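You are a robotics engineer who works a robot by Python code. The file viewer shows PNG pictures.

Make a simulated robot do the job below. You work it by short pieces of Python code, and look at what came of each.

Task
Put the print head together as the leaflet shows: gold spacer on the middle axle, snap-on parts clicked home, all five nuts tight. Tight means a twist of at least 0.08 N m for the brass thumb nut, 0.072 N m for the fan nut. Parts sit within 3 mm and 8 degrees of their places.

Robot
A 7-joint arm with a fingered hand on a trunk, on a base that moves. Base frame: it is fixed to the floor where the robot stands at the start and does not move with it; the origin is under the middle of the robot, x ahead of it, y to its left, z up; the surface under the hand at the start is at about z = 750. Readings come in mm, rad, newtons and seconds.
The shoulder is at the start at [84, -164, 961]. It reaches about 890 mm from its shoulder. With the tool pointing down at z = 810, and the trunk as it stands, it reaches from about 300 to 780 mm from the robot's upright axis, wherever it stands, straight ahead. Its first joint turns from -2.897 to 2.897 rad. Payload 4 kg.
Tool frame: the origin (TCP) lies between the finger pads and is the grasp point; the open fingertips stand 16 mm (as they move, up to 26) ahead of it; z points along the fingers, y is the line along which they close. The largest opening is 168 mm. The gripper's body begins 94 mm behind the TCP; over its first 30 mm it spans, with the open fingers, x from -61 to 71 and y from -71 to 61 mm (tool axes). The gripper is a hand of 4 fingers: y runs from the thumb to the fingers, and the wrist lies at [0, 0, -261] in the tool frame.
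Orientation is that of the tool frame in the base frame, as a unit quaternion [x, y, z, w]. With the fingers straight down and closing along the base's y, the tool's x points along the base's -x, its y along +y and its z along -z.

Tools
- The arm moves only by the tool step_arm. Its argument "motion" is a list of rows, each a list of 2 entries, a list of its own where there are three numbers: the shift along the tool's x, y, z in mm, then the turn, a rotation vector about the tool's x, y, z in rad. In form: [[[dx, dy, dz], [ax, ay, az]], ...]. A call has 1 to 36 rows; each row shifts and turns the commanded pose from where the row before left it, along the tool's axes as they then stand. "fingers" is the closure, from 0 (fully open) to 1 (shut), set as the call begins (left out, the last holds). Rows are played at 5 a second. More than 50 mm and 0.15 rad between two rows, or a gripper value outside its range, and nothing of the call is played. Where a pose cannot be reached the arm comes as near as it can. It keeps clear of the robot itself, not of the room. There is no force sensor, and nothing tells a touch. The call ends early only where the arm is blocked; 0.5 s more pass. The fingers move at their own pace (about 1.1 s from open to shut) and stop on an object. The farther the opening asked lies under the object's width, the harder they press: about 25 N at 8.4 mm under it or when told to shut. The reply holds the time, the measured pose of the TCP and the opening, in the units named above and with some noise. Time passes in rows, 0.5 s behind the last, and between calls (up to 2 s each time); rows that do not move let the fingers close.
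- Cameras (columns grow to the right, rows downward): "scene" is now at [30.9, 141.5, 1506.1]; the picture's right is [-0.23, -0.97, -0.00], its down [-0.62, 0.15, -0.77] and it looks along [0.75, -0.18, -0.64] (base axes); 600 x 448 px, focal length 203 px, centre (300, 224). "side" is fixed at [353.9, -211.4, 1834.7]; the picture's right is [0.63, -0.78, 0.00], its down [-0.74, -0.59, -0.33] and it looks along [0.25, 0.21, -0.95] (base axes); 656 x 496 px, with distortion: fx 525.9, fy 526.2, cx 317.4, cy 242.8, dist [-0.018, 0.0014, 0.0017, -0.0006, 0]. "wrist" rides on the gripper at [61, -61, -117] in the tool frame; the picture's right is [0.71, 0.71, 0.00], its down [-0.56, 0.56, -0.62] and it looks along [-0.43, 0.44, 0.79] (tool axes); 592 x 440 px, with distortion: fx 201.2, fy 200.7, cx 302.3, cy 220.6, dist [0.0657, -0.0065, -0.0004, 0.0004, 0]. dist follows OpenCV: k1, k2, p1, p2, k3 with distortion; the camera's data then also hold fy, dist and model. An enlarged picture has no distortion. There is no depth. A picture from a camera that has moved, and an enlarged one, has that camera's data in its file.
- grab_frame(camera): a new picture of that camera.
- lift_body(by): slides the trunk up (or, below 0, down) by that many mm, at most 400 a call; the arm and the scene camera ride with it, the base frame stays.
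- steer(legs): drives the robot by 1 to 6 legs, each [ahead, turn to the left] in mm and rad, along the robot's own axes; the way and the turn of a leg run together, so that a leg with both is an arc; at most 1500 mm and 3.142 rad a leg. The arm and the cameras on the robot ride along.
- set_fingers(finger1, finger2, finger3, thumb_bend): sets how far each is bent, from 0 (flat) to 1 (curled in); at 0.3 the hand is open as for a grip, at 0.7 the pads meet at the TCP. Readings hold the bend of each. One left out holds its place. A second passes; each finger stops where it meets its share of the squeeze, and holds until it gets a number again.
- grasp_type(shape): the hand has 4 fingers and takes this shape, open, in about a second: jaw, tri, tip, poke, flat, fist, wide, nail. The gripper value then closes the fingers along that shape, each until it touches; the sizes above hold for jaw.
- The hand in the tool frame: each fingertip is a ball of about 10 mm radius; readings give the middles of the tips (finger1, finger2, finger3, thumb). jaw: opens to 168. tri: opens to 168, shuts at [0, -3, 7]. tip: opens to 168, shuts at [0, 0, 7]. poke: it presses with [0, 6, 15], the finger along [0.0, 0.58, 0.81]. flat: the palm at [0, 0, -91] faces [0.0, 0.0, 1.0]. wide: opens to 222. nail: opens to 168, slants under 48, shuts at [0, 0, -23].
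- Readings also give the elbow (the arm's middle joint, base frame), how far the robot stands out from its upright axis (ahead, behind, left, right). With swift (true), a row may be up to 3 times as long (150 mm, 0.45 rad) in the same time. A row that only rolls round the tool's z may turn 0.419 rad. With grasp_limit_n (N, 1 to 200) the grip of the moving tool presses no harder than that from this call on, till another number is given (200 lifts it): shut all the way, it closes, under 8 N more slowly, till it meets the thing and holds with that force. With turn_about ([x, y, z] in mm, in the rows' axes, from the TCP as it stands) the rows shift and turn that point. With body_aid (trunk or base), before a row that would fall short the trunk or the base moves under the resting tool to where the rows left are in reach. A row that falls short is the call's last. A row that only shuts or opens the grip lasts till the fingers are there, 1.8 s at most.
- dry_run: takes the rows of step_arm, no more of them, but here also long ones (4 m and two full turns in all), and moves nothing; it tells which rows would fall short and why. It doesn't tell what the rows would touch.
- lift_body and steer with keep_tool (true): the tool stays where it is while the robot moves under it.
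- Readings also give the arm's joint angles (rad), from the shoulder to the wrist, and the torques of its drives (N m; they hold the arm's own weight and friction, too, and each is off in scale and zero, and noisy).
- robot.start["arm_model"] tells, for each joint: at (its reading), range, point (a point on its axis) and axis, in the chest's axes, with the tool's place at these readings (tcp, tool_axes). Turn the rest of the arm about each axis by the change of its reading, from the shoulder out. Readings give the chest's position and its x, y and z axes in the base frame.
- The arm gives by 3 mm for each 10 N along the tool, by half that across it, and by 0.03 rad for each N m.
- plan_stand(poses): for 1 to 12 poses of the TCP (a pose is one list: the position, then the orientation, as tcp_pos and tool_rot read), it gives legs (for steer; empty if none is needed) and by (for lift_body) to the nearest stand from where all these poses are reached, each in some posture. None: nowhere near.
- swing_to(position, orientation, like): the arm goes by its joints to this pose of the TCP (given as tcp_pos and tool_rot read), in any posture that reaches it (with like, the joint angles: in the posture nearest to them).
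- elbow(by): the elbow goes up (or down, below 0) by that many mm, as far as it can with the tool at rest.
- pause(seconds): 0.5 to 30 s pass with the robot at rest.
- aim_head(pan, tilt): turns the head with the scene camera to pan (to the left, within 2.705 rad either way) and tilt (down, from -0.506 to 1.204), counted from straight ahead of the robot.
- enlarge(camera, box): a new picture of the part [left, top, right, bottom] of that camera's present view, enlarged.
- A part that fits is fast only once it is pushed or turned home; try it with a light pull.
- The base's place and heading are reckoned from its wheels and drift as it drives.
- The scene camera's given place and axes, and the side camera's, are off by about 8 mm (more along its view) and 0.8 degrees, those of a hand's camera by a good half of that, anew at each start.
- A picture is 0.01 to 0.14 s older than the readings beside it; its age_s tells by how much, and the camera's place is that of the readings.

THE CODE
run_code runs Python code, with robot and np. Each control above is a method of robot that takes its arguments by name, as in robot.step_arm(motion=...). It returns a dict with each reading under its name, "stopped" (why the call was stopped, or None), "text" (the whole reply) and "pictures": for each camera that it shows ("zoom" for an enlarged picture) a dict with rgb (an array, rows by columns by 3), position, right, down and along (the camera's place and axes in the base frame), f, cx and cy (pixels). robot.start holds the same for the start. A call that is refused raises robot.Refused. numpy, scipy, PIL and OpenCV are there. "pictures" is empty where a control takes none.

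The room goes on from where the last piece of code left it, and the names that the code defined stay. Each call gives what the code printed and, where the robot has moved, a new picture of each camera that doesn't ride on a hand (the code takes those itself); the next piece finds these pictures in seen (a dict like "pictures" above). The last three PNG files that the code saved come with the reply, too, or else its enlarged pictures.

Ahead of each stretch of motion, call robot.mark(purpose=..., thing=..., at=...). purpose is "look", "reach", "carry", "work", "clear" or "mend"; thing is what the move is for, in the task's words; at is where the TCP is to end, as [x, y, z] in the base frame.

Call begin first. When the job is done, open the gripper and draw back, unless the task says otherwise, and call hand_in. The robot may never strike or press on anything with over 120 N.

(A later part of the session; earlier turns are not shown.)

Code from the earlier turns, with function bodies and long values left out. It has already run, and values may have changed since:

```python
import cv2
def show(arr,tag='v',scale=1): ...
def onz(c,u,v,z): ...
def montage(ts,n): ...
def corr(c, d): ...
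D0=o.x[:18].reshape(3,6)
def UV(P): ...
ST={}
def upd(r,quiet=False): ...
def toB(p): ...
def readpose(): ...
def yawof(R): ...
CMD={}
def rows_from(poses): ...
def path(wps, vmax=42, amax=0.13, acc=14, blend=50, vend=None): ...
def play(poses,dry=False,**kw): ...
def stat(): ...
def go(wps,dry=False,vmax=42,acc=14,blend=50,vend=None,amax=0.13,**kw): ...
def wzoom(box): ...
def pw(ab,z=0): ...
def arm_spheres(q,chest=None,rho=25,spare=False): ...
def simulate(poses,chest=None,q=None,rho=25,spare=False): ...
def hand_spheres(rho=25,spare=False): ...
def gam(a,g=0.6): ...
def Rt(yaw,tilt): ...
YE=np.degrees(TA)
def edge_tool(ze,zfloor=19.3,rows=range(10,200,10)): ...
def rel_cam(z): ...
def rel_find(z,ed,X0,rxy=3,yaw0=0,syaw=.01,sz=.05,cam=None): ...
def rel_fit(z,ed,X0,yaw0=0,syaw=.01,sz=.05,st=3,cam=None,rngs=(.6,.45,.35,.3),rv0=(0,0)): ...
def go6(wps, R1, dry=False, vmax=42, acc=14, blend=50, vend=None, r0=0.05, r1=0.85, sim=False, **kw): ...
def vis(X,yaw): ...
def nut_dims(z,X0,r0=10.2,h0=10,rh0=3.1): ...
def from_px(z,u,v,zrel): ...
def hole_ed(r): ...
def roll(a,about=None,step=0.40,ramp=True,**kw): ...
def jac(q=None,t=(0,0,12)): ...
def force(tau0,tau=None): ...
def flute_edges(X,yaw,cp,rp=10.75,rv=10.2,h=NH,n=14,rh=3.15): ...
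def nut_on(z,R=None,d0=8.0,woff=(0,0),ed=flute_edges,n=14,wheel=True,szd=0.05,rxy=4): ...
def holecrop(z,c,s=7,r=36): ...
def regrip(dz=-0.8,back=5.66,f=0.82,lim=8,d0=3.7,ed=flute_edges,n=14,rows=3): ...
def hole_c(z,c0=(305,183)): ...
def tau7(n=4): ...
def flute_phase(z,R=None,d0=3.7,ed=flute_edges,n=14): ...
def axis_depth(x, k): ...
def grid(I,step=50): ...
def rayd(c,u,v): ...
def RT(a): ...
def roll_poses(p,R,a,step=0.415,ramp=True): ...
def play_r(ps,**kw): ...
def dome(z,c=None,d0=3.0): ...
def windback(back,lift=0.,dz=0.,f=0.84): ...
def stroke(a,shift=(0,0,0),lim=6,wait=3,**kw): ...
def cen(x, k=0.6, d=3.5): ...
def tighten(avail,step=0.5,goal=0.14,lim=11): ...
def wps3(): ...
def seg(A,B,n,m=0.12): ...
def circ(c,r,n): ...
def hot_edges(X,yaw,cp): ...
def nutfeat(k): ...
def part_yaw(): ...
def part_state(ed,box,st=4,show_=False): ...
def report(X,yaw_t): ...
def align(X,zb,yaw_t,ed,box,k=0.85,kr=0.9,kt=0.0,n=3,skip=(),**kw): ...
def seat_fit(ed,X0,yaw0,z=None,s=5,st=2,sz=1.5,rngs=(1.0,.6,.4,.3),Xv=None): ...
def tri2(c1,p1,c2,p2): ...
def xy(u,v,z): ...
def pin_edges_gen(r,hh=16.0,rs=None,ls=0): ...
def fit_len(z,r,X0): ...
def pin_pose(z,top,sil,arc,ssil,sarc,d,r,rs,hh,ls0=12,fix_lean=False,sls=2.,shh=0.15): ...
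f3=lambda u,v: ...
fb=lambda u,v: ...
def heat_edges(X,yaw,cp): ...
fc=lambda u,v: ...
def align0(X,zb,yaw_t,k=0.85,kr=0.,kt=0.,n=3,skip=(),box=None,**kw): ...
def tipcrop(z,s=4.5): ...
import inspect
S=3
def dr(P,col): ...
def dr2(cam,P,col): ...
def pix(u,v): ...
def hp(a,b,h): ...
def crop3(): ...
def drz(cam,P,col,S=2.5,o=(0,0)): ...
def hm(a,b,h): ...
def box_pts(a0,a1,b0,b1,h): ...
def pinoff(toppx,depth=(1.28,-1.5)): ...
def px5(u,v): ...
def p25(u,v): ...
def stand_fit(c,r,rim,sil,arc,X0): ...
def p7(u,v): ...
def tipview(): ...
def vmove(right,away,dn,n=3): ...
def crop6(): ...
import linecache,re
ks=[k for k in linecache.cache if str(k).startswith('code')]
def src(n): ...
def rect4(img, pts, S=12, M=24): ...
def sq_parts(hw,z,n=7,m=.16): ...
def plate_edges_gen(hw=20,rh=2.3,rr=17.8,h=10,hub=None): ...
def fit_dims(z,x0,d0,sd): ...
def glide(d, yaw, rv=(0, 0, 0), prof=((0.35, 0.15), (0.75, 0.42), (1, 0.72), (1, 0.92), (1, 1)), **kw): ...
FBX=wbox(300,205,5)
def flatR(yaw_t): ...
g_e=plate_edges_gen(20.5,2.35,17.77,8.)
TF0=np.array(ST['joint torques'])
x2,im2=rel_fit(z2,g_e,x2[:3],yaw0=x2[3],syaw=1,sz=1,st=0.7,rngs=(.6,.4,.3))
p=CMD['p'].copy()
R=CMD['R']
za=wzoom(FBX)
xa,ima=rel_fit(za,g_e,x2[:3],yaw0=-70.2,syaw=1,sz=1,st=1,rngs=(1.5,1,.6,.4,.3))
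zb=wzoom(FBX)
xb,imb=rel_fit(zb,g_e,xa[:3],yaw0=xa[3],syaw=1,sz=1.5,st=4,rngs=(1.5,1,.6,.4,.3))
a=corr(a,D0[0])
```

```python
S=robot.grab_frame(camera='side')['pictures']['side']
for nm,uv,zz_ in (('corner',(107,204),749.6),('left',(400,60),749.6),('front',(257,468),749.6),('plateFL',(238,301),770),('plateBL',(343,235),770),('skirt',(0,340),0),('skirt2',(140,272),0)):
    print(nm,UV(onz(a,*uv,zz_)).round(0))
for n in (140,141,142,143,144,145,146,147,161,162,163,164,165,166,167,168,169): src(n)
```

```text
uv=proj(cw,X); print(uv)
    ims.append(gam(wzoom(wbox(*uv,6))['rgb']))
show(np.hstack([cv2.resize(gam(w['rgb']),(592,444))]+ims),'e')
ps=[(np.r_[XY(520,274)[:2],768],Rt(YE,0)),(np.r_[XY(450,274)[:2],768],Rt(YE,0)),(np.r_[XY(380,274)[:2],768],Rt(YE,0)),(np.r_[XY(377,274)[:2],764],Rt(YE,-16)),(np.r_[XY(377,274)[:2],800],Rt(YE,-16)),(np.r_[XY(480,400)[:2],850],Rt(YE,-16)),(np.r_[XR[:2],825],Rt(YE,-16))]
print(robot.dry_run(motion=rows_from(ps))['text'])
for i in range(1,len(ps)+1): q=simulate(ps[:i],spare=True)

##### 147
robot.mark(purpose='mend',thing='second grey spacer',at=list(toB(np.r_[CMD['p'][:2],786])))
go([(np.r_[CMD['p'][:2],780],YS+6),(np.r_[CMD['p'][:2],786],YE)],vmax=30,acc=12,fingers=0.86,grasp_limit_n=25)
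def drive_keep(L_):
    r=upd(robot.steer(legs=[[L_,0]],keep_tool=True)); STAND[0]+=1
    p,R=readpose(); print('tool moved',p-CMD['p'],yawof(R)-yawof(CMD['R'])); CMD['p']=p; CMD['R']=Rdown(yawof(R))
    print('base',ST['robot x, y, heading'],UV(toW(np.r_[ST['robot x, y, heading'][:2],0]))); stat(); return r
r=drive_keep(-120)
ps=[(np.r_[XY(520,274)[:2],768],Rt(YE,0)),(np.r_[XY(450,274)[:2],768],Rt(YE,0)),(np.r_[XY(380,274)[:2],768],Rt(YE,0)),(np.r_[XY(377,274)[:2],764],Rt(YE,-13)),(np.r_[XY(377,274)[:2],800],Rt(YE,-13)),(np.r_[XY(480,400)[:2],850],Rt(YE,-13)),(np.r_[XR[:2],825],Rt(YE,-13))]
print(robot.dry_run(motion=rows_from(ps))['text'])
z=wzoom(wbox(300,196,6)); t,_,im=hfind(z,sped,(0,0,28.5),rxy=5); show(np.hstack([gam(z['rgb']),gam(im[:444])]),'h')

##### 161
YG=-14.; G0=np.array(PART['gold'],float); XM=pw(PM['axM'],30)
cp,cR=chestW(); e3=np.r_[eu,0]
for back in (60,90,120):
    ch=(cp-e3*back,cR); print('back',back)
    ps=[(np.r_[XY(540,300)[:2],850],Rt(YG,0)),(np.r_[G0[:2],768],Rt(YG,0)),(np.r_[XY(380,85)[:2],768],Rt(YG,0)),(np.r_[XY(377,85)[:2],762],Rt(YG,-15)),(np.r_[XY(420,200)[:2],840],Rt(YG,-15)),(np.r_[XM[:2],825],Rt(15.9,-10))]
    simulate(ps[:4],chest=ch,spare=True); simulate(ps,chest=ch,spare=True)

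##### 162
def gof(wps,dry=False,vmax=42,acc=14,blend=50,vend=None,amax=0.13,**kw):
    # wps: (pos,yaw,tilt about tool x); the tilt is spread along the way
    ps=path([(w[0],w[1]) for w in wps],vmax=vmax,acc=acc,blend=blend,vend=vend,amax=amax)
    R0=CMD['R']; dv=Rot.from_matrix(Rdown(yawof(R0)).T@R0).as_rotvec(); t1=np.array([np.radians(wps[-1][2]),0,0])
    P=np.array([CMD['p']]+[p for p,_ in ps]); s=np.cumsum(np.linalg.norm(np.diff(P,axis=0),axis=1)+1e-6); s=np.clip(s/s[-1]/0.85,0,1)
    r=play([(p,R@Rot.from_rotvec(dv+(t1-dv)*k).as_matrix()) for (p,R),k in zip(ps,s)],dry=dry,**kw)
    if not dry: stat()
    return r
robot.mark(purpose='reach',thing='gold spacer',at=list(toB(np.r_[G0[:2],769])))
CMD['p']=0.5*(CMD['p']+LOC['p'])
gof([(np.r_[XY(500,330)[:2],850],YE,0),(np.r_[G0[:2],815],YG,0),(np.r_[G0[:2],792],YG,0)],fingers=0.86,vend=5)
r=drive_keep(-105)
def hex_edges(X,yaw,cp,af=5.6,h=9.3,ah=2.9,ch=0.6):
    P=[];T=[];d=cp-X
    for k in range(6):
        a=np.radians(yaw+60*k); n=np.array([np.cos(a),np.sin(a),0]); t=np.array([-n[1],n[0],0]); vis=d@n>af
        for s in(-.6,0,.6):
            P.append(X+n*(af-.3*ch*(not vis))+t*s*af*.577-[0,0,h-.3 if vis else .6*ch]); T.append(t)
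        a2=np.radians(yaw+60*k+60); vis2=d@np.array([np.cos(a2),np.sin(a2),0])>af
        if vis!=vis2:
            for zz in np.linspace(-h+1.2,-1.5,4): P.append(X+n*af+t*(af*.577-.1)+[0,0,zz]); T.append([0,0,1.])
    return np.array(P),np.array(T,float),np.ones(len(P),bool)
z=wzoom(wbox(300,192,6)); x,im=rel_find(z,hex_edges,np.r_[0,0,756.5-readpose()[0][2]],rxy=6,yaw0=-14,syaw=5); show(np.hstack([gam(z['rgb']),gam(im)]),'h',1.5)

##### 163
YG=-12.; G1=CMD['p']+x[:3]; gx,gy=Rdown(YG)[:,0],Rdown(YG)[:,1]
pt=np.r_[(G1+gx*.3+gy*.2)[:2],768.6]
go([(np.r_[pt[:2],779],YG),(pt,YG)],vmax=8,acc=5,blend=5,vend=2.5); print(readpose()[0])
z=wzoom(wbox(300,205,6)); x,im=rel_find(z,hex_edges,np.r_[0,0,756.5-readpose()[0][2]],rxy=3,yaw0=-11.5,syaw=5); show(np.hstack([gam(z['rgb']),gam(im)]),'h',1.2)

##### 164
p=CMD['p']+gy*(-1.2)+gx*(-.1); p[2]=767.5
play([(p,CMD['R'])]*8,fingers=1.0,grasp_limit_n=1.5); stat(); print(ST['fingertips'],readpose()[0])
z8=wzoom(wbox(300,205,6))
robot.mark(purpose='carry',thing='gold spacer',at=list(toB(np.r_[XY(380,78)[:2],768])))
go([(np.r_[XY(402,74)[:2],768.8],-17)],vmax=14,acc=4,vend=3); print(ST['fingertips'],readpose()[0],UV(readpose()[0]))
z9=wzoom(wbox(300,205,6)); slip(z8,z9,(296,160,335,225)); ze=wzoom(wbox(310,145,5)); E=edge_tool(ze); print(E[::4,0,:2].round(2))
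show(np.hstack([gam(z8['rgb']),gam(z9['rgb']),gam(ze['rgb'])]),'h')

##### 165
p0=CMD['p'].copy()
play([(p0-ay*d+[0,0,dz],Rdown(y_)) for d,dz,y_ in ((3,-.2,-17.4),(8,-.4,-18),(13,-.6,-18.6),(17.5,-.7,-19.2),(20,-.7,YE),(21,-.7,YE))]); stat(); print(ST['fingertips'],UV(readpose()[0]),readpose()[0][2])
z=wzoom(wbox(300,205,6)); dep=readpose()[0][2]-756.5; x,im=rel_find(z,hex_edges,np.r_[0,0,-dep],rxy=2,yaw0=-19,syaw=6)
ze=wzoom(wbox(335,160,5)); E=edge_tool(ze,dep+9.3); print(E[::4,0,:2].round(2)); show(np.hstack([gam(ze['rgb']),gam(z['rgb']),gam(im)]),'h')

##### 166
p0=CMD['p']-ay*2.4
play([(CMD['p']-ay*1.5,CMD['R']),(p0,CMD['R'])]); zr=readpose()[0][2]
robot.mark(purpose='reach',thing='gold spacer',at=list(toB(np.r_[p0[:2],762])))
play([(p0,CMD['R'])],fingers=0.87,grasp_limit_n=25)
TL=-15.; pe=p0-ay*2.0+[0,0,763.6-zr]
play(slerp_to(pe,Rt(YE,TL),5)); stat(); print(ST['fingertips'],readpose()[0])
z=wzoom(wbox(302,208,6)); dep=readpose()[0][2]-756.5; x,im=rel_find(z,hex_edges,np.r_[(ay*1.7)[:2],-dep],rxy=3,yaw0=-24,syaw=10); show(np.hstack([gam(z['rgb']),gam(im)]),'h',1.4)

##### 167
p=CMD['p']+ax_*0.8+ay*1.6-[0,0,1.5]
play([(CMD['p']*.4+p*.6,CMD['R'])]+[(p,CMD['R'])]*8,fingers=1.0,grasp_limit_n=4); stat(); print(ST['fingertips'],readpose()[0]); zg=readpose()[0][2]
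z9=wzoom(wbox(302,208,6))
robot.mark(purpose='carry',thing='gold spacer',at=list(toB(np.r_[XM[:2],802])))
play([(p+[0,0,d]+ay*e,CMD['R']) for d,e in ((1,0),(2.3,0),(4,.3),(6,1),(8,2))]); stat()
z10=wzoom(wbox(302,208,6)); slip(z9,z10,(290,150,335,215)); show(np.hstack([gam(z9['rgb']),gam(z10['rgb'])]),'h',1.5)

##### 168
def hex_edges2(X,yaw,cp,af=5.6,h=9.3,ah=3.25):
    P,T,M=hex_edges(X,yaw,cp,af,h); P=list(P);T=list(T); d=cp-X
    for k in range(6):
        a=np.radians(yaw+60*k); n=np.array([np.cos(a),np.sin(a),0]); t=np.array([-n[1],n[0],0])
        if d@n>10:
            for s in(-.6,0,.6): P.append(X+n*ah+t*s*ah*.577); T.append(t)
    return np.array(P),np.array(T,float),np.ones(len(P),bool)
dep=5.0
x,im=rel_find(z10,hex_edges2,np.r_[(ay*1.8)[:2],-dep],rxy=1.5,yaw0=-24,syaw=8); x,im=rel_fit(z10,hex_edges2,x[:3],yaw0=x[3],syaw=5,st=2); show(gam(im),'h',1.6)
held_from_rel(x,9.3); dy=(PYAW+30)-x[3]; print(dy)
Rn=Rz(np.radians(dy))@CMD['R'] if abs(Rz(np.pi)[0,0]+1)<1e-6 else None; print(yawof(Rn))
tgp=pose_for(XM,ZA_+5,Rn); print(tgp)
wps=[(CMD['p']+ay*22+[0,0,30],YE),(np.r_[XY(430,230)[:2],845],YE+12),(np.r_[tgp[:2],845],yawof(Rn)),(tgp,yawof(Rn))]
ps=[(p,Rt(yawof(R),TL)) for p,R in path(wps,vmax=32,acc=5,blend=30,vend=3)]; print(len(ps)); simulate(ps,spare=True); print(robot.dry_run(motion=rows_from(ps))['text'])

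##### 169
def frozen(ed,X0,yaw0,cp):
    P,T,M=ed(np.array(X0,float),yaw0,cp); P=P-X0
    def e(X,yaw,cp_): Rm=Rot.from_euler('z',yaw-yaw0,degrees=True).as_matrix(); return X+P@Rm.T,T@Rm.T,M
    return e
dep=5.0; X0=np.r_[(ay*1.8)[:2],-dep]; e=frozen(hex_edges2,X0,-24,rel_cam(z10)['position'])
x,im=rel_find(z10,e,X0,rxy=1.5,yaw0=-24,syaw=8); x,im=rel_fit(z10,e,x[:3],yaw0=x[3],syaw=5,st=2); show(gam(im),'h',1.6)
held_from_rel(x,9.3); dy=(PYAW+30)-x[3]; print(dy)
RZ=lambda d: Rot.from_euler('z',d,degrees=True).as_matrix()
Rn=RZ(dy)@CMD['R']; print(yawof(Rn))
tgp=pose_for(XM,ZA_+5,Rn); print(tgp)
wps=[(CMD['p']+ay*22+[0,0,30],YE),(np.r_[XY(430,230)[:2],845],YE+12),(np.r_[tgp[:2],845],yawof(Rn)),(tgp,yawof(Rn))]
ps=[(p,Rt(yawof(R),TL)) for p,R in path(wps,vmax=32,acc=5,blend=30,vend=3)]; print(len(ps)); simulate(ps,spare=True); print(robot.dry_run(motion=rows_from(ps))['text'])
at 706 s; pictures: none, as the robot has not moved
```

```python
for nm,uv,zz_ in (('corner',(107,204),749.6),('left',(400,60),749.6),('front',(257,468),749.6),('plateFL',(238,301),770),('plateBL',(343,235),770),('skirt',(0,340),0),('skirt2',(140,272),0)):
    print(nm,UV(onz(a,*uv,zz_)).round(0))
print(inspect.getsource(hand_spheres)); print(UV(CMD['p']),UV(readpose()[0]),ST['bend'])
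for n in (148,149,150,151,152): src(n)
x,im=rel_find(zb,g_e,[0,1,-11],rxy=4,yaw0=-70,syaw=3,sz=2); x,im=rel_fit(zb,g_e,x[:3],yaw0=x[3],syaw=3,sz=2,st=6,rngs=(2,1.5,1,.6,.4,.3),rv0=(-4,-2)); show(gam(im))
```

```text
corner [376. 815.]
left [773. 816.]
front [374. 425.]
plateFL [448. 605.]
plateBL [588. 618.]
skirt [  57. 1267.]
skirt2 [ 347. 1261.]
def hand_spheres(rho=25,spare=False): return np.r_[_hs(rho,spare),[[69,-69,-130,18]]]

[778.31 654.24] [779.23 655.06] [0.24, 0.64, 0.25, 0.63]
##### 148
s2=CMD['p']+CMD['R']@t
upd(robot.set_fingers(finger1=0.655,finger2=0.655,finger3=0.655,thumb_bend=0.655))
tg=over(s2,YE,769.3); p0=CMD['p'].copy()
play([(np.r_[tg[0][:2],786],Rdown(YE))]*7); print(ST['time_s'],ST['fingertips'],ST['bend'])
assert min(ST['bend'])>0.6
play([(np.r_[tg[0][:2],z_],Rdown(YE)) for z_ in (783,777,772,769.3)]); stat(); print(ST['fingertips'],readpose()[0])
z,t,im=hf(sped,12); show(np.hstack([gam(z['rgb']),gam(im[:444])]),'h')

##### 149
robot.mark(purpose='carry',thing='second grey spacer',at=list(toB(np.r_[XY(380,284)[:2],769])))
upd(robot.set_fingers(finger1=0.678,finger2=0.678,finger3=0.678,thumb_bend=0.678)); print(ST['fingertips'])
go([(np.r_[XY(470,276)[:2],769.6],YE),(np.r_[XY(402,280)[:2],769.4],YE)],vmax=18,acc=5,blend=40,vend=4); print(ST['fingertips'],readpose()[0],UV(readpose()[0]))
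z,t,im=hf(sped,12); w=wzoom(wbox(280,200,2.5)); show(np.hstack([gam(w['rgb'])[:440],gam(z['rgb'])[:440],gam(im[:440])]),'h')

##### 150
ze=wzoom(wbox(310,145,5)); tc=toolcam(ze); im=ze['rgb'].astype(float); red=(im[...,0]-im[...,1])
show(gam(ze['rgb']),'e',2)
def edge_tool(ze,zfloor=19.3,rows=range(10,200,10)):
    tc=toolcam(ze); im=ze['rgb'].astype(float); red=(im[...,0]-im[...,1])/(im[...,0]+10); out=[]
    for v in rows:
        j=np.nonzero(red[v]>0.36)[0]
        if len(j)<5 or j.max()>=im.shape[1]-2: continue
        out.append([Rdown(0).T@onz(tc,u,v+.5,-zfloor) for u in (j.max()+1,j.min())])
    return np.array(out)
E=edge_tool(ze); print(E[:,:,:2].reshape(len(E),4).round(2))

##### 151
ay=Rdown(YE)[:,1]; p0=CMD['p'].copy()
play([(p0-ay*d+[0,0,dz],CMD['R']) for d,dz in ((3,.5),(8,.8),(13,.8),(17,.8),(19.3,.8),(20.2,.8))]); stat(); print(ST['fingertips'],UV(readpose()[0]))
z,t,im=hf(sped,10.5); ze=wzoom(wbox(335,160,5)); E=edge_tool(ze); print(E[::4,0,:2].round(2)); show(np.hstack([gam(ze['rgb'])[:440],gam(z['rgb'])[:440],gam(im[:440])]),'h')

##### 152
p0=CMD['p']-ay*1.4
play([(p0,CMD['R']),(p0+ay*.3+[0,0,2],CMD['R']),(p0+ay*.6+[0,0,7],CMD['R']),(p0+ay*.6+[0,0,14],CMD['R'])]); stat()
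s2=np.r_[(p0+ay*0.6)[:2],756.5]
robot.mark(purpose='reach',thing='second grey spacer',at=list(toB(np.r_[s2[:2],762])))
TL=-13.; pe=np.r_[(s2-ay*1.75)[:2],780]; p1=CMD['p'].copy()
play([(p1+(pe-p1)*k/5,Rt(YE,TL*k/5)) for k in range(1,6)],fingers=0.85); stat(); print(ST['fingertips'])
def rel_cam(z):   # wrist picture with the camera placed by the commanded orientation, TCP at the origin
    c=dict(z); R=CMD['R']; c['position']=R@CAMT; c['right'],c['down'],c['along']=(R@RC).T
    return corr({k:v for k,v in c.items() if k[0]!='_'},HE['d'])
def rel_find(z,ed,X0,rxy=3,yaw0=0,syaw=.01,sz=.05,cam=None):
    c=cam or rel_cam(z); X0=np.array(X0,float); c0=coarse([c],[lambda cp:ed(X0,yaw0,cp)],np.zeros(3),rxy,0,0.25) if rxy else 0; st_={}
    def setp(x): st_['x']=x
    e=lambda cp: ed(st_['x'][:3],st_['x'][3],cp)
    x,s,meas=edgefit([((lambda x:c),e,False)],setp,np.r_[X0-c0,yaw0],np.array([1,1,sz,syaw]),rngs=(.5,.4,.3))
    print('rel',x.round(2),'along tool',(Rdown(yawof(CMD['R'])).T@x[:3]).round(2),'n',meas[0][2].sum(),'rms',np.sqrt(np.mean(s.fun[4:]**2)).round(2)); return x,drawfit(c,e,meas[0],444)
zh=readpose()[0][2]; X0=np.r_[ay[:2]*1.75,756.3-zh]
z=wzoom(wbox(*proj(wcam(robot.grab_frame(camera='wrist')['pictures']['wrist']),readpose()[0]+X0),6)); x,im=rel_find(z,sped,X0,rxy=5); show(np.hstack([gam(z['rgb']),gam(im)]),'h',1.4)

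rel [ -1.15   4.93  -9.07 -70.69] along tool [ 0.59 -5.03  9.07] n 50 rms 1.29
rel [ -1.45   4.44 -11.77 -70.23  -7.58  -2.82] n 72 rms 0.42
at 706 s; pictures: v_525.png
```

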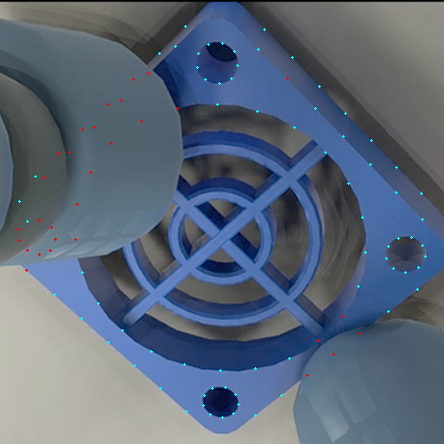

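```python
robot.mark(purpose='mend',thing='fan guard',at=list(toB(xy(391,680,768))))
p=CMD['p'].copy(); R=CMD['R']; p1=p+[-1.0,3.0,-3.6]
play([(p+[0,0,-2],R),(p+(p1-p)*.8,R),(p1,R)],fingers=0.73,grasp_limit_n=3); stat()
upd(robot.set_fingers(finger1=0.618,finger2=0.618,finger3=0.618,thumb_bend=0.618)); print(ST['fingertips'],ST['bend'])
for i in range(3):
    if min(ST['bend'])>0.595: break
    upd(robot.pause(seconds=0.6)); print(ST['fingertips'],ST['bend'])
stat(); print(force(TF0).round(2))
z=wzoom(FBX); x,im=rel_find(z,g_e,[0,0,-10.3],rxy=3,yaw0=-70.2,syaw=3,sz=1); show(montage([gam(z['rgb']),gam(im)],2))
```

```text
t 707.4 read-cmd [0.74 0.17 0.4 ] [ 0.15  0.12 -0.03] cmd [950.35 361.78 766.68] -70.2 w 46.6 tips [-0.2, 33.0, 7.1] [-0.1, -33.1, 6.8] 
 q [-0.305, -0.728, 1.401, 0.602, -0.003, 1.14, 1.93] tau [-0.56, -0.11, -18.1, -5.81, 0.09, 0.02, 0.03] chest z 1109.1
[[113.3, 0.2, -5.2], [-0.3, 28.7, 7.3], [-113.2, -0.1, -4.7], [-0.6, -29.1, 5.8]] [0.15, 0.61, 0.15, 0.6]
[[107.9, -0.2, -2.1], [-0.3, 28.7, 7.3], [-108.6, -0.2, -2.1], [-0.6, -29.1, 5.8]] [0.19, 0.61, 0.18, 0.6]
[[102.5, 0.2, 1.2], [-0.3, 28.7, 7.3], [-103.6, 0.4, 1.3], [-0.6, -29.1, 5.8]] [0.23, 0.61, 0.22, 0.6]
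[[98.0, -0.8, 5.5], [-0.3, 28.7, 7.3], [-98.9, 0.1, 4.9], [-0.6, -29.1, 5.8]] [0.26, 0.61, 0.26, 0.6]
t 710.6 read-cmd [0.54 0.17 0.6 ] [ 0.03  0.1  -0.03] cmd [950.35 361.78 766.68] -70.2 w 87.4 tips [-0.3, 28.7, 7.3] [-0.6, -29.1, 5.8] 
 q [-0.305, -0.728, 1.401, 0.602, -0.003, 1.14, 1.93] tau [-0.25, -0.17, -17.82, -5.74, 0.0, -0.03, 0.02] chest z 1109.1
[ 0.07  0.09  0.15 -0.01]
rel [ -1.05   0.85 -10.8  -70.13] along tool [-0.7  -1.15 10.8 ] n 89 rms 0.31
at 711 s; pictures: scene, side, v_526.png
```

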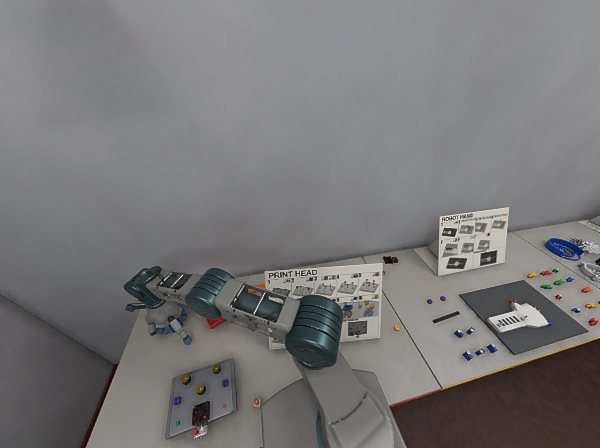

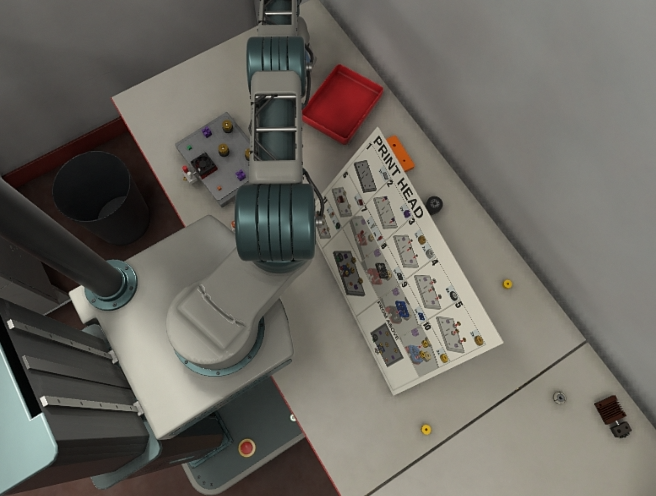

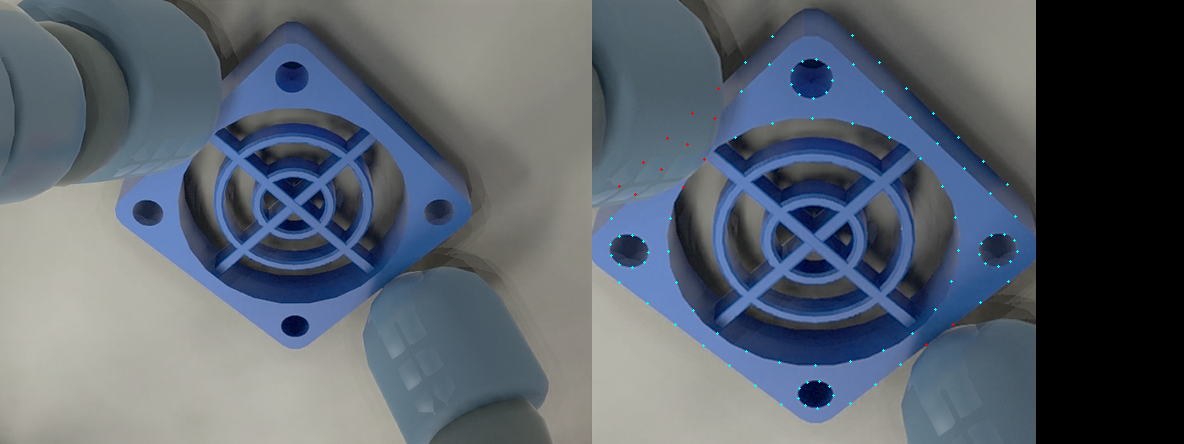

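```python
play([(CMD['p']+[-0.8,0.6,-0.5],CMD['R'])],grasp_limit_n=10)
upd(robot.set_fingers(finger1=0.632,finger2=0.632,finger3=0.632,thumb_bend=0.632)); print(ST['fingertips'],ST['bend'])
for i in range(3):
    if min(ST['bend'])>0.605: break
    upd(robot.pause(seconds=0.6)); print(ST['fingertips'],ST['bend'])
stat(); print(force(TF0).round(2))
z=wzoom(FBX); x,im=rel_find(z,g_e,[0,0,-10.3],rxy=3,yaw0=-70.2,syaw=3,sz=1); show(montage([gam(z['rgb']),gam(im)],2))
zc_=CMD['p'][2]
wps=[(xy(700,690,zc_),-55),(xy(580,697,zc_),-36),(xy(410,680,zc_),YE)]
ps=path(wps,vmax=20,acc=5,blend=60,vend=4); print(len(ps)); simulate(ps,rho=28); print(robot.dry_run(motion=rows_from(ps))['text'])
```

```text
[[86.2, 0.0, 8.6], [0.6, 28.7, 8.0], [-76.8, 0.3, 12.8], [-0.4, -23.6, 7.0]] [0.33, 0.6, 0.37, 0.64]
[[86.2, 0.0, 8.6], [0.6, 28.7, 8.0], [-77.3, 0.0, 12.5], [-0.6, -21.3, 5.7]] [0.33, 0.6, 0.38, 0.63]
[[86.2, 0.0, 8.6], [-0.1, 28.0, 8.4], [-75.6, -0.3, 13.1], [-0.2, -19.1, 5.0]] [0.33, 0.61, 0.38, 0.64]
[[86.2, 0.0, 8.6], [-0.1, 28.0, 8.4], [-75.6, -0.3, 13.1], [-0.2, -19.1, 5.0]] [0.33, 0.61, 0.38, 0.64]
t 714.1 read-cmd [0.74 0.37 4.7 ] [ 0.26  0.14 -0.14] cmd [949.55 362.38 766.18] -70.2 w 73.4 tips [-0.1, 28.0, 8.4] [-0.2, -19.1, 5.0] 
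 q [-0.3, -0.733, 1.395, 0.607, -0.009, 1.14, 1.936] tau [-0.96, -0.42, -15.13, -4.6, -0.07, -0.3, 0.01] chest z 1109.1
[-0.38 -1.    5.74 -0.02]
rel [ -0.37  -0.37 -12.88 -69.98] along tool [-0.47  0.23 12.88] n 69 rms 0.35
23
sim: end q [-0.18 -1.58  1.24  0.93 -0.    0.97  1.77] err 0.0 min clearance (arm-leaf, arm-wall, hand-leaf, hand-wall) [132. 120. 308. 132.] at end [285. 432. 352. 479.]
every row is in reach
fingertips at the last pose, as now bent (base frame): [[641.0, 590.0, 760.0], [639.0, 499.0, 761.0], [588.0, 437.0, 756.0], [595.0, 515.0, 764.0]]
at 714 s; pictures: scene, side, v_527.png
```

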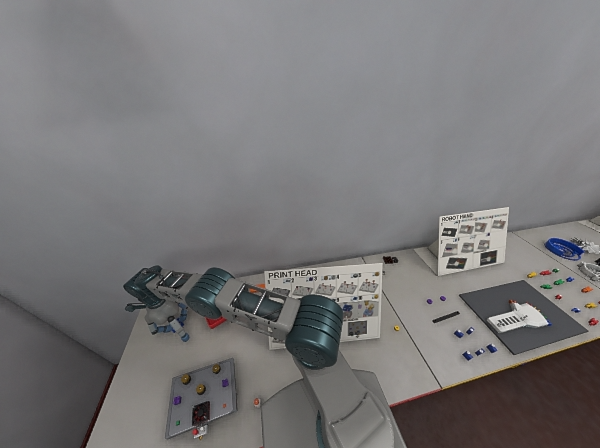

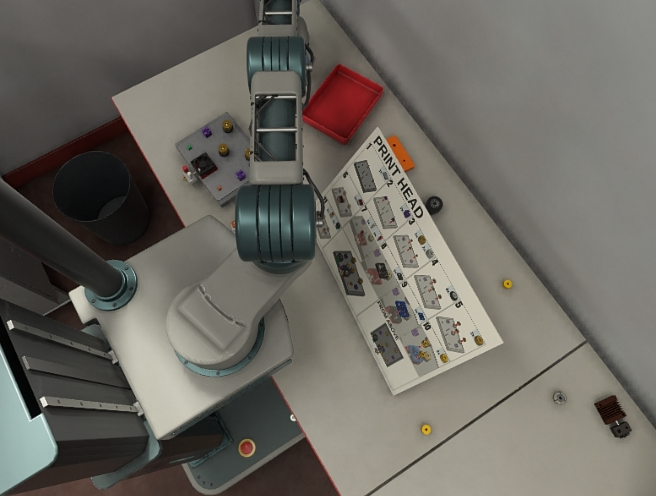

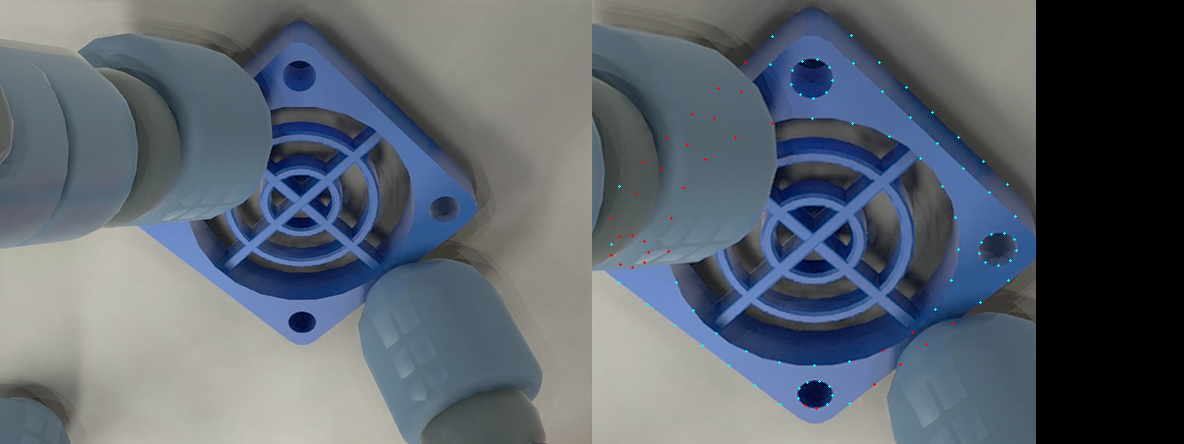

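```python
p=CMD['p'].copy(); R=CMD['R']
play([(p+[0,0,5],R),(p+[0,0,11],R),(p+[0,0,14],R)],grasp_limit_n=25)
upd(robot.set_fingers(finger1=0.60,finger2=0.60,finger3=0.60,thumb_bend=0.60)); print(ST['fingertips'],ST['bend'])
if min(ST['bend'])<0.57: upd(robot.pause(seconds=0.6)); print(ST['fingertips'],ST['bend'])
z=wzoom(FBX); x,im=rel_find(z,g_e,[0,0,-24],rxy=3,yaw0=-70.2,syaw=3,sz=2); show(montage([gam(z['rgb']),gam(im)],2)); print(readpose()[0])
```

```text
[[45.3, 0.5, 12.7], [-0.3, 30.0, 7.5], [-44.7, 0.1, 14.0], [0.1, -31.3, 6.9]] [0.52, 0.6, 0.52, 0.6]
[[34.8, -0.7, 10.0], [-0.3, 30.0, 7.5], [-37.4, -0.5, 9.6], [0.1, -31.3, 6.9]] [0.57, 0.6, 0.56, 0.6]
rel [ -0.79  -0.18 -23.5  -70.39] along tool [-0.8 -0.1 23.5] n 49 rms 1.56
[950.69 363.04 781.38]
at 717 s; pictures: scene, side, v_528.png
```

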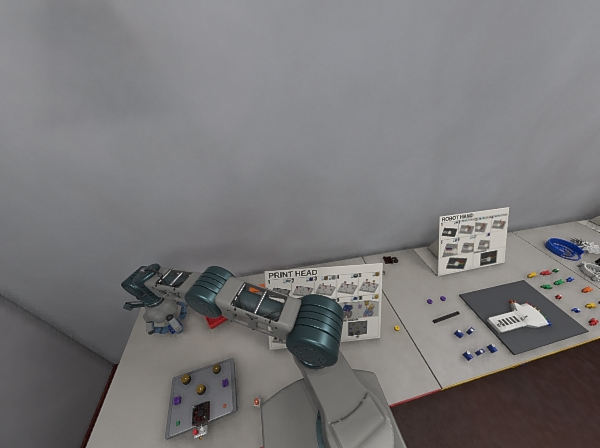

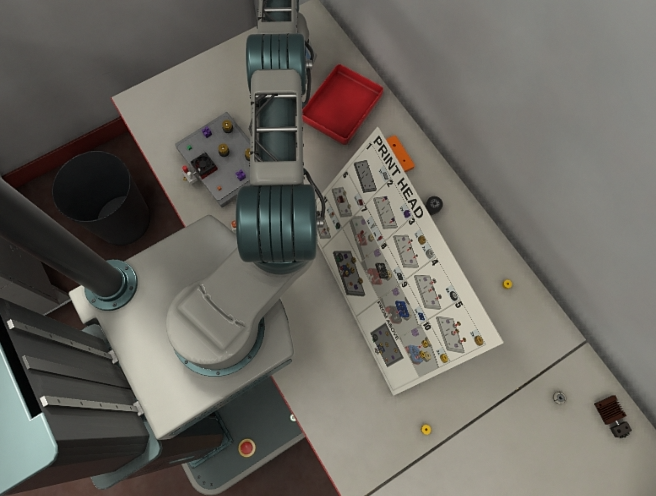

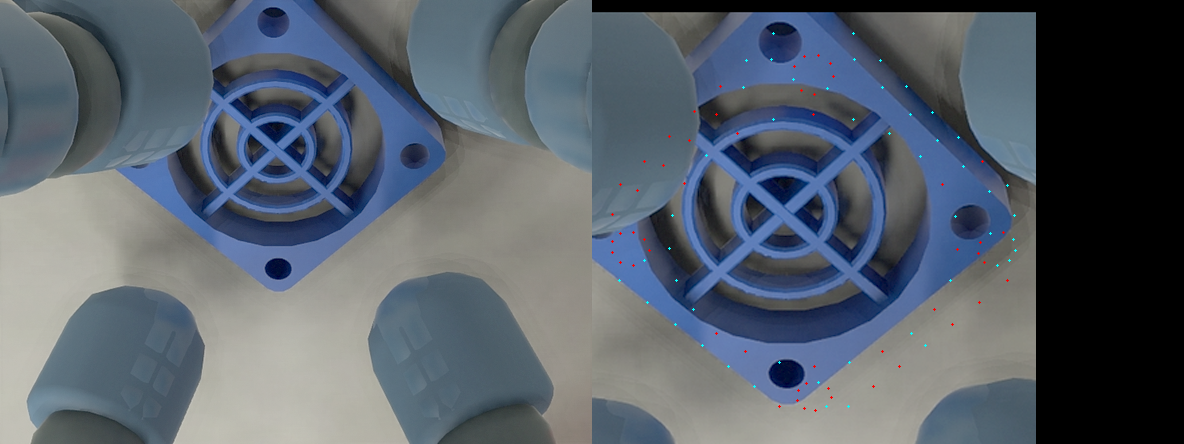

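```python
x,im=rel_find(z,g_e,[-1.8,4.5,-23.3],rxy=3,yaw0=-70.2,syaw=3,sz=1.5)
assert np.hypot(x[0]+1.8,x[1]-4.5)<3
glide([x[0],x[1],x[2]+10.4],x[3],prof=((.5,.1),(1,.35),(1,.7),(1,.93),(1,1))); print(ST['fingertips'],ST['bend'],force(TF0).round(2),readpose()[0])
z=wzoom(FBX); x,im=rel_find(z,g_e,[0,0,-10.4],rxy=3,yaw0=-70.2,syaw=3,sz=1); show(montage([gam(z['rgb']),gam(im)],2))
```

```text
rel [ -2.39   4.91 -23.14 -70.37] along tool [-0.58 -5.43 23.14] n 73 rms 0.32
t 718.3 read-cmd [0.62 1.16 1.35] [0.03 0.1  0.14] cmd [947.16 367.29 767.44] -70.4 w 28.2 tips [-0.3, 30.0, 7.5] [0.1, -31.3, 6.9] 
 q [-0.305, -0.738, 1.4, 0.597, -0.003, 1.147, 1.941] tau [-0.49, 0.19, -17.84, -6.09, 0.0, 0.0, -0.01] chest z 1106.9
[[30.6, -0.3, 6.4], [-0.3, 30.0, 7.5], [-31.3, 0.9, 6.9], [0.1, -31.3, 6.9]] [0.6, 0.6, 0.6, 0.6] [-0.11  0.18 -0.34 -0.04] [947.78 368.44 768.78]
rel [  0.3   -0.2  -11.17 -70.58] along tool [ 0.22  0.29 11.17] n 62 rms 0.24
at 718 s; pictures: scene, side, v_529.png
```

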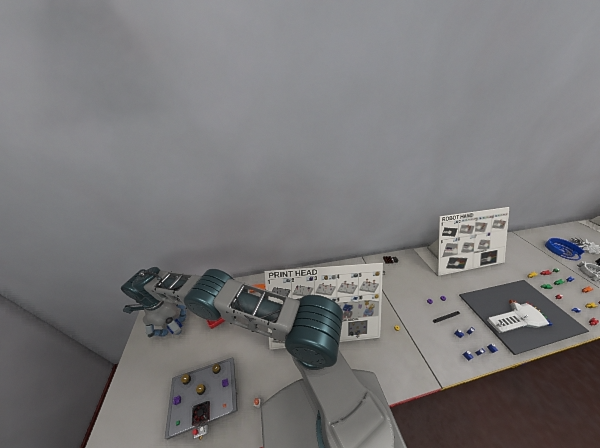

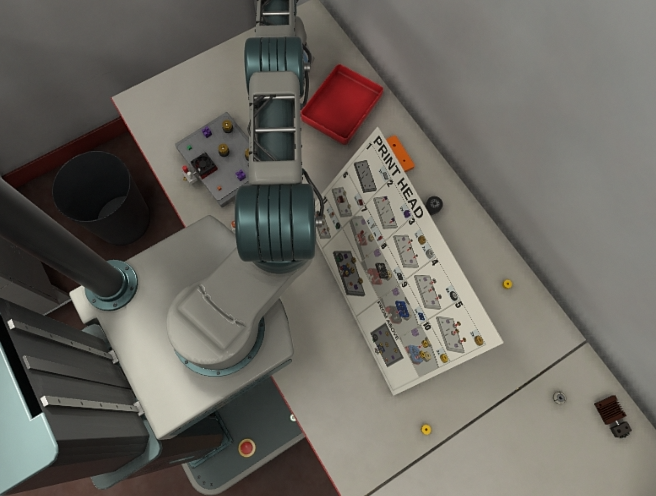

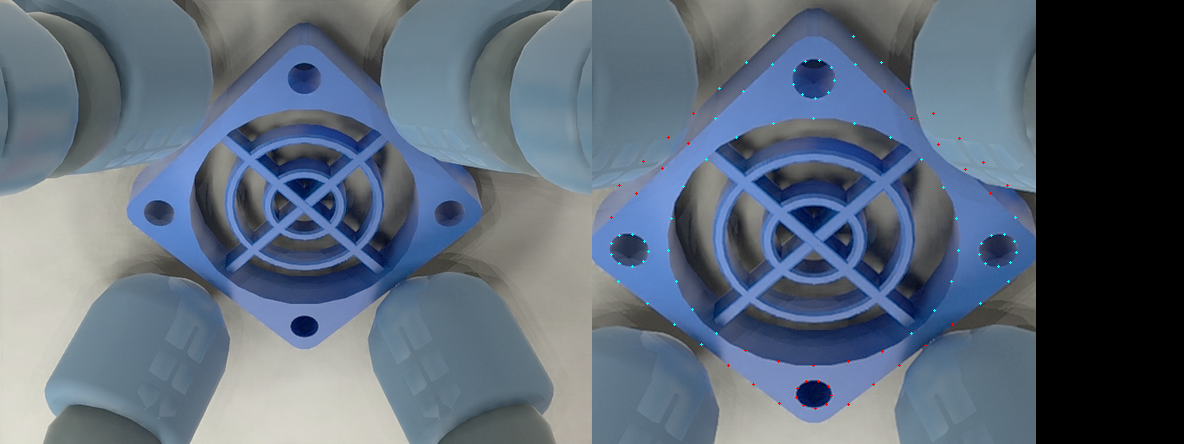

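```python
play([(CMD['p']+[0.2,-0.1,-0.7],CMD['R'])])
upd(robot.set_fingers(finger1=0.621,finger2=0.621,finger3=0.621,thumb_bend=0.621)); print(ST['fingertips'],ST['bend'],readpose()[0])
robot.mark(purpose='carry',thing='fan guard',at=list(toB(xy(391,680,767))))
zc_=CMD['p'][2]
wps=[(xy(700,690,zc_),-55),(xy(580,697,zc_),-36),(xy(410,680,zc_),YE)]
ps=path(wps,vmax=20,acc=5,blend=60,vend=4)
go([(xy(705,688,zc_),-58),(xy(650,694,zc_),-49)],vmax=20,acc=5,blend=60,vend=6); print(ST['fingertips'],readpose()[0],UV(readpose()[0]))
z=wzoom(FBX); x,im=rel_find(z,g_e,[0,0,-10.4],rxy=3,yaw0=yawof(CMD['R'])-3,syaw=5,sz=1.5); show(montage([gam(z['rgb']),gam(im)],2))
```

```text
[[24.0, -0.1, 4.7], [0.2, 26.2, 6.9], [-23.9, -1.0, 4.8], [-0.8, -24.8, 7.5]] [0.64, 0.62, 0.64, 0.63] [948.48 366.74 770.18]
t 722.5 read-cmd [0.67 1.43 6.4 ] [-0.01 -0.16  0.55] cmd [843.52 438.88 766.74] -49.0 w 28.3 tips [0.3, 28.5, 8.0] [-0.3, -26.2, 7.1] 
 q [-0.227, -1.068, 1.33, 0.728, 0.003, 1.082, 1.808] tau [-1.23, -0.2, -14.68, -4.18, -0.2, 0.19, 0.0] chest z 1108.1
[[33.6, -0.1, 8.8], [0.3, 28.5, 8.0], [-28.0, 1.0, 7.2], [-0.3, -26.2, 7.1]] [844.19 440.31 773.13] [650.16 695.57]
rel [  3.24  -0.58 -10.53 -52.09] along tool [ 2.06  2.56 10.53] n 52 rms 1.49
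at 723 s; pictures: scene, side, v_530.png
```

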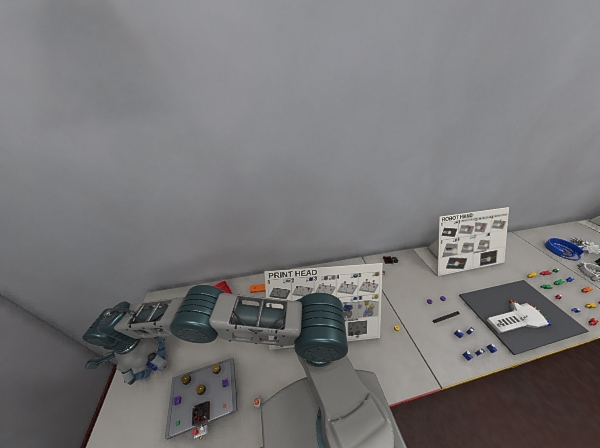

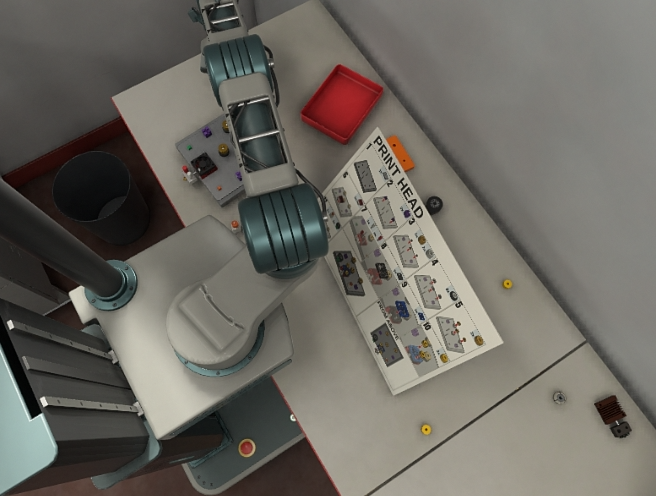

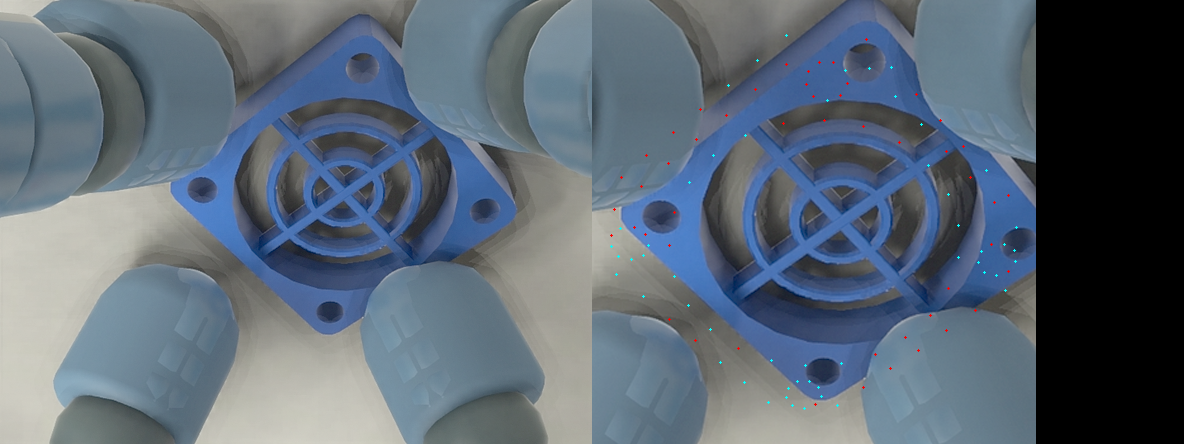

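```python
R=CMD['R']; c=rel_cam(z)
for zt in (-12,-14,-16):
    P=[onz(c,*uv,zt) for uv in ((362,68),(484,210),(328,312),(202,190))]; print(zt,np.mean(P,0).round(1),np.linalg.norm(P[0]-P[2]).round(1),np.linalg.norm(P[1]-P[3]).round(1),np.degrees(np.arctan2(*(P[1]-P[0])[1::-1])).round(1))
X0=np.mean([onz(c,*uv,-14) for uv in ((362,68),(484,210),(328,312),(202,190))],0)
x,im=rel_fit(z,g_e,X0,yaw0=-55,syaw=3,sz=2,st=5,rngs=(2,1.5,1,.6,.4,.3)); show(gam(im)); print(force(TF0).round(2),ST['bend'])
```

```text
-12 [  6.6   1.4 -12. ] 44.2 44.1 -54.1
-14 [  6.6   0.2 -14. ] 44.8 44.7 -54.1
-16 [  6.6  -1.1 -16. ] 45.5 45.4 -54.1
rel [  6.78  -0.55 -14.93 -54.26   0.32   0.15] n 70 rms 0.37
[ 1.07  0.12  5.4  -0.03] [0.58, 0.61, 0.61, 0.62]
at 723 s; pictures: v_531.png
```

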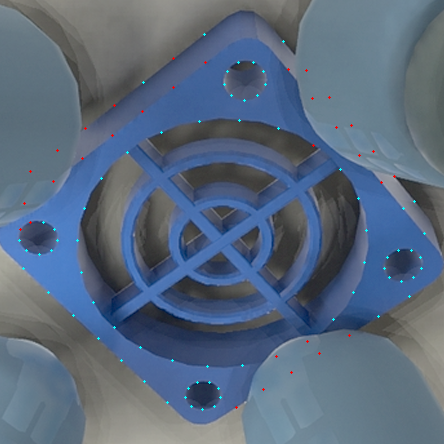

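```python
upd(robot.set_fingers(finger1=0.58,finger2=0.58,finger3=0.58,thumb_bend=0.58)); print(ST['fingertips'],readpose()[0],force(TF0).round(2))
z=wzoom(FBX); x,im=rel_find(z,g_e,[6,-0.5,-11],rxy=4,yaw0=-54.3,syaw=3,sz=2); x,im=rel_fit(z,g_e,x[:3],yaw0=x[3],syaw=3,sz=2,st=1,rngs=(1,.6,.4,.3)); show(montage([gam(z['rgb']),gam(im)],2))
```

```text
[[37.2, 0.1, 7.3], [-0.3, 37.3, 7.5], [-36.4, -0.2, 7.3], [-0.3, -37.2, 7.1]] [844.39 439.11 770.53] [0.26 0.04 0.36 0.03]
rel [  5.02   1.69 -11.78 -53.47] along tool [ 4.89  2.02 11.78] n 90 rms 0.28
rel [  5.01   1.69 -11.78 -53.4   -0.02  -0.25] n 90 rms 0.25
at 724 s; pictures: scene, side, v_532.png
```

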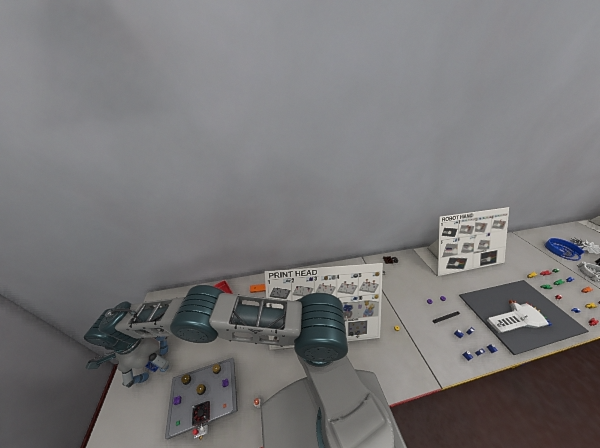

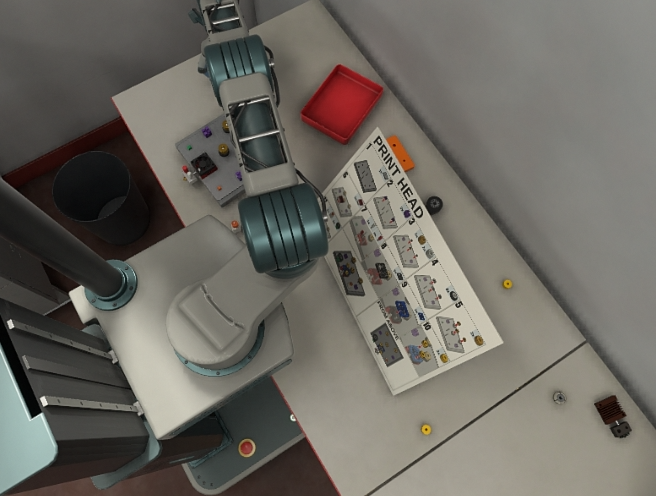

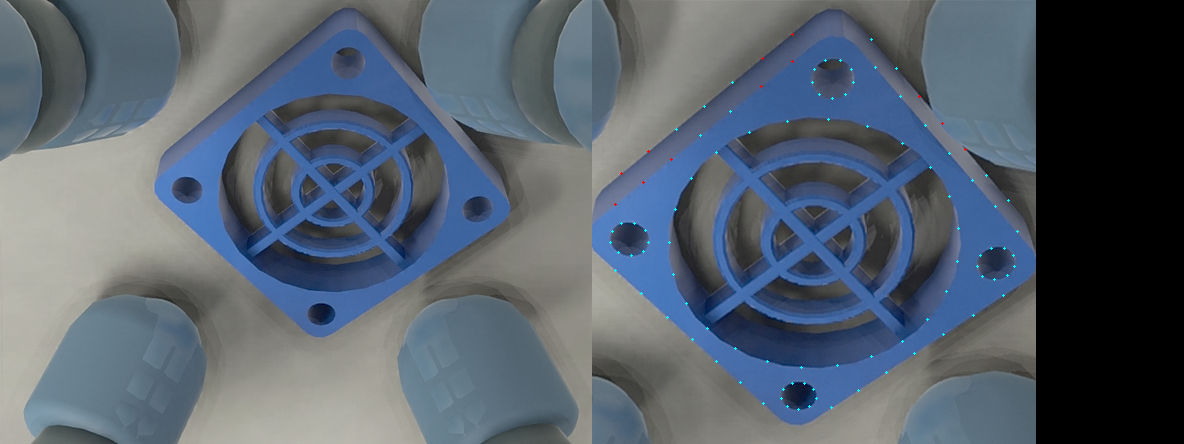

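```python
play([(CMD['p']+[1.5,0.6,-1.3],CMD['R'])])
upd(robot.set_fingers(finger1=0.61,finger2=0.61,finger3=0.61,thumb_bend=0.61)); print(ST['fingertips'],readpose()[0])
zc_=CMD['p'][2]
go([(xy(580,697,zc_),-38),(xy(520,692,zc_),-30)],vmax=20,acc=5,blend=60,vend=6); print(ST['fingertips'],readpose()[0],UV(readpose()[0]))
z=wzoom(FBX); x,im=rel_find(z,g_e,[2,-1,-11],rxy=5,yaw0=yawof(CMD['R'])-5,syaw=5,sz=1.5); show(montage([gam(z['rgb']),gam(im)],2))
```

```text
[[29.0, 0.3, 7.1], [-0.2, 28.8, 6.1], [-29.4, 0.3, 6.6], [-0.3, -29.0, 7.5]] [845.69 437.21 768.33]
t 727.3 read-cmd [ 1.61 -1.39  2.31] [-0.12  0.29  0.23] cmd [720.23 480.14 765.44] -30.0 w 25.5 tips [-0.2, 28.8, 6.1] [-0.3, -29.0, 7.5] 
 q [-0.154, -1.388, 1.285, 0.834, -0.005, 1.026, 1.731] tau [-0.03, -0.53, -17.55, -5.05, -0.09, -0.07, 0.05] chest z 1108.0
[[29.0, 0.3, 7.1], [-0.2, 28.8, 6.1], [-29.4, 0.3, 6.6], [-0.3, -29.0, 7.5]] [721.84 478.75 767.75] [521.98 691.22]
rel [ -0.36  -1.2  -11.87 -34.51] along tool [-1.22  0.29 11.87] n 46 rms 1.36
at 727 s; pictures: scene, side, v_533.png
```

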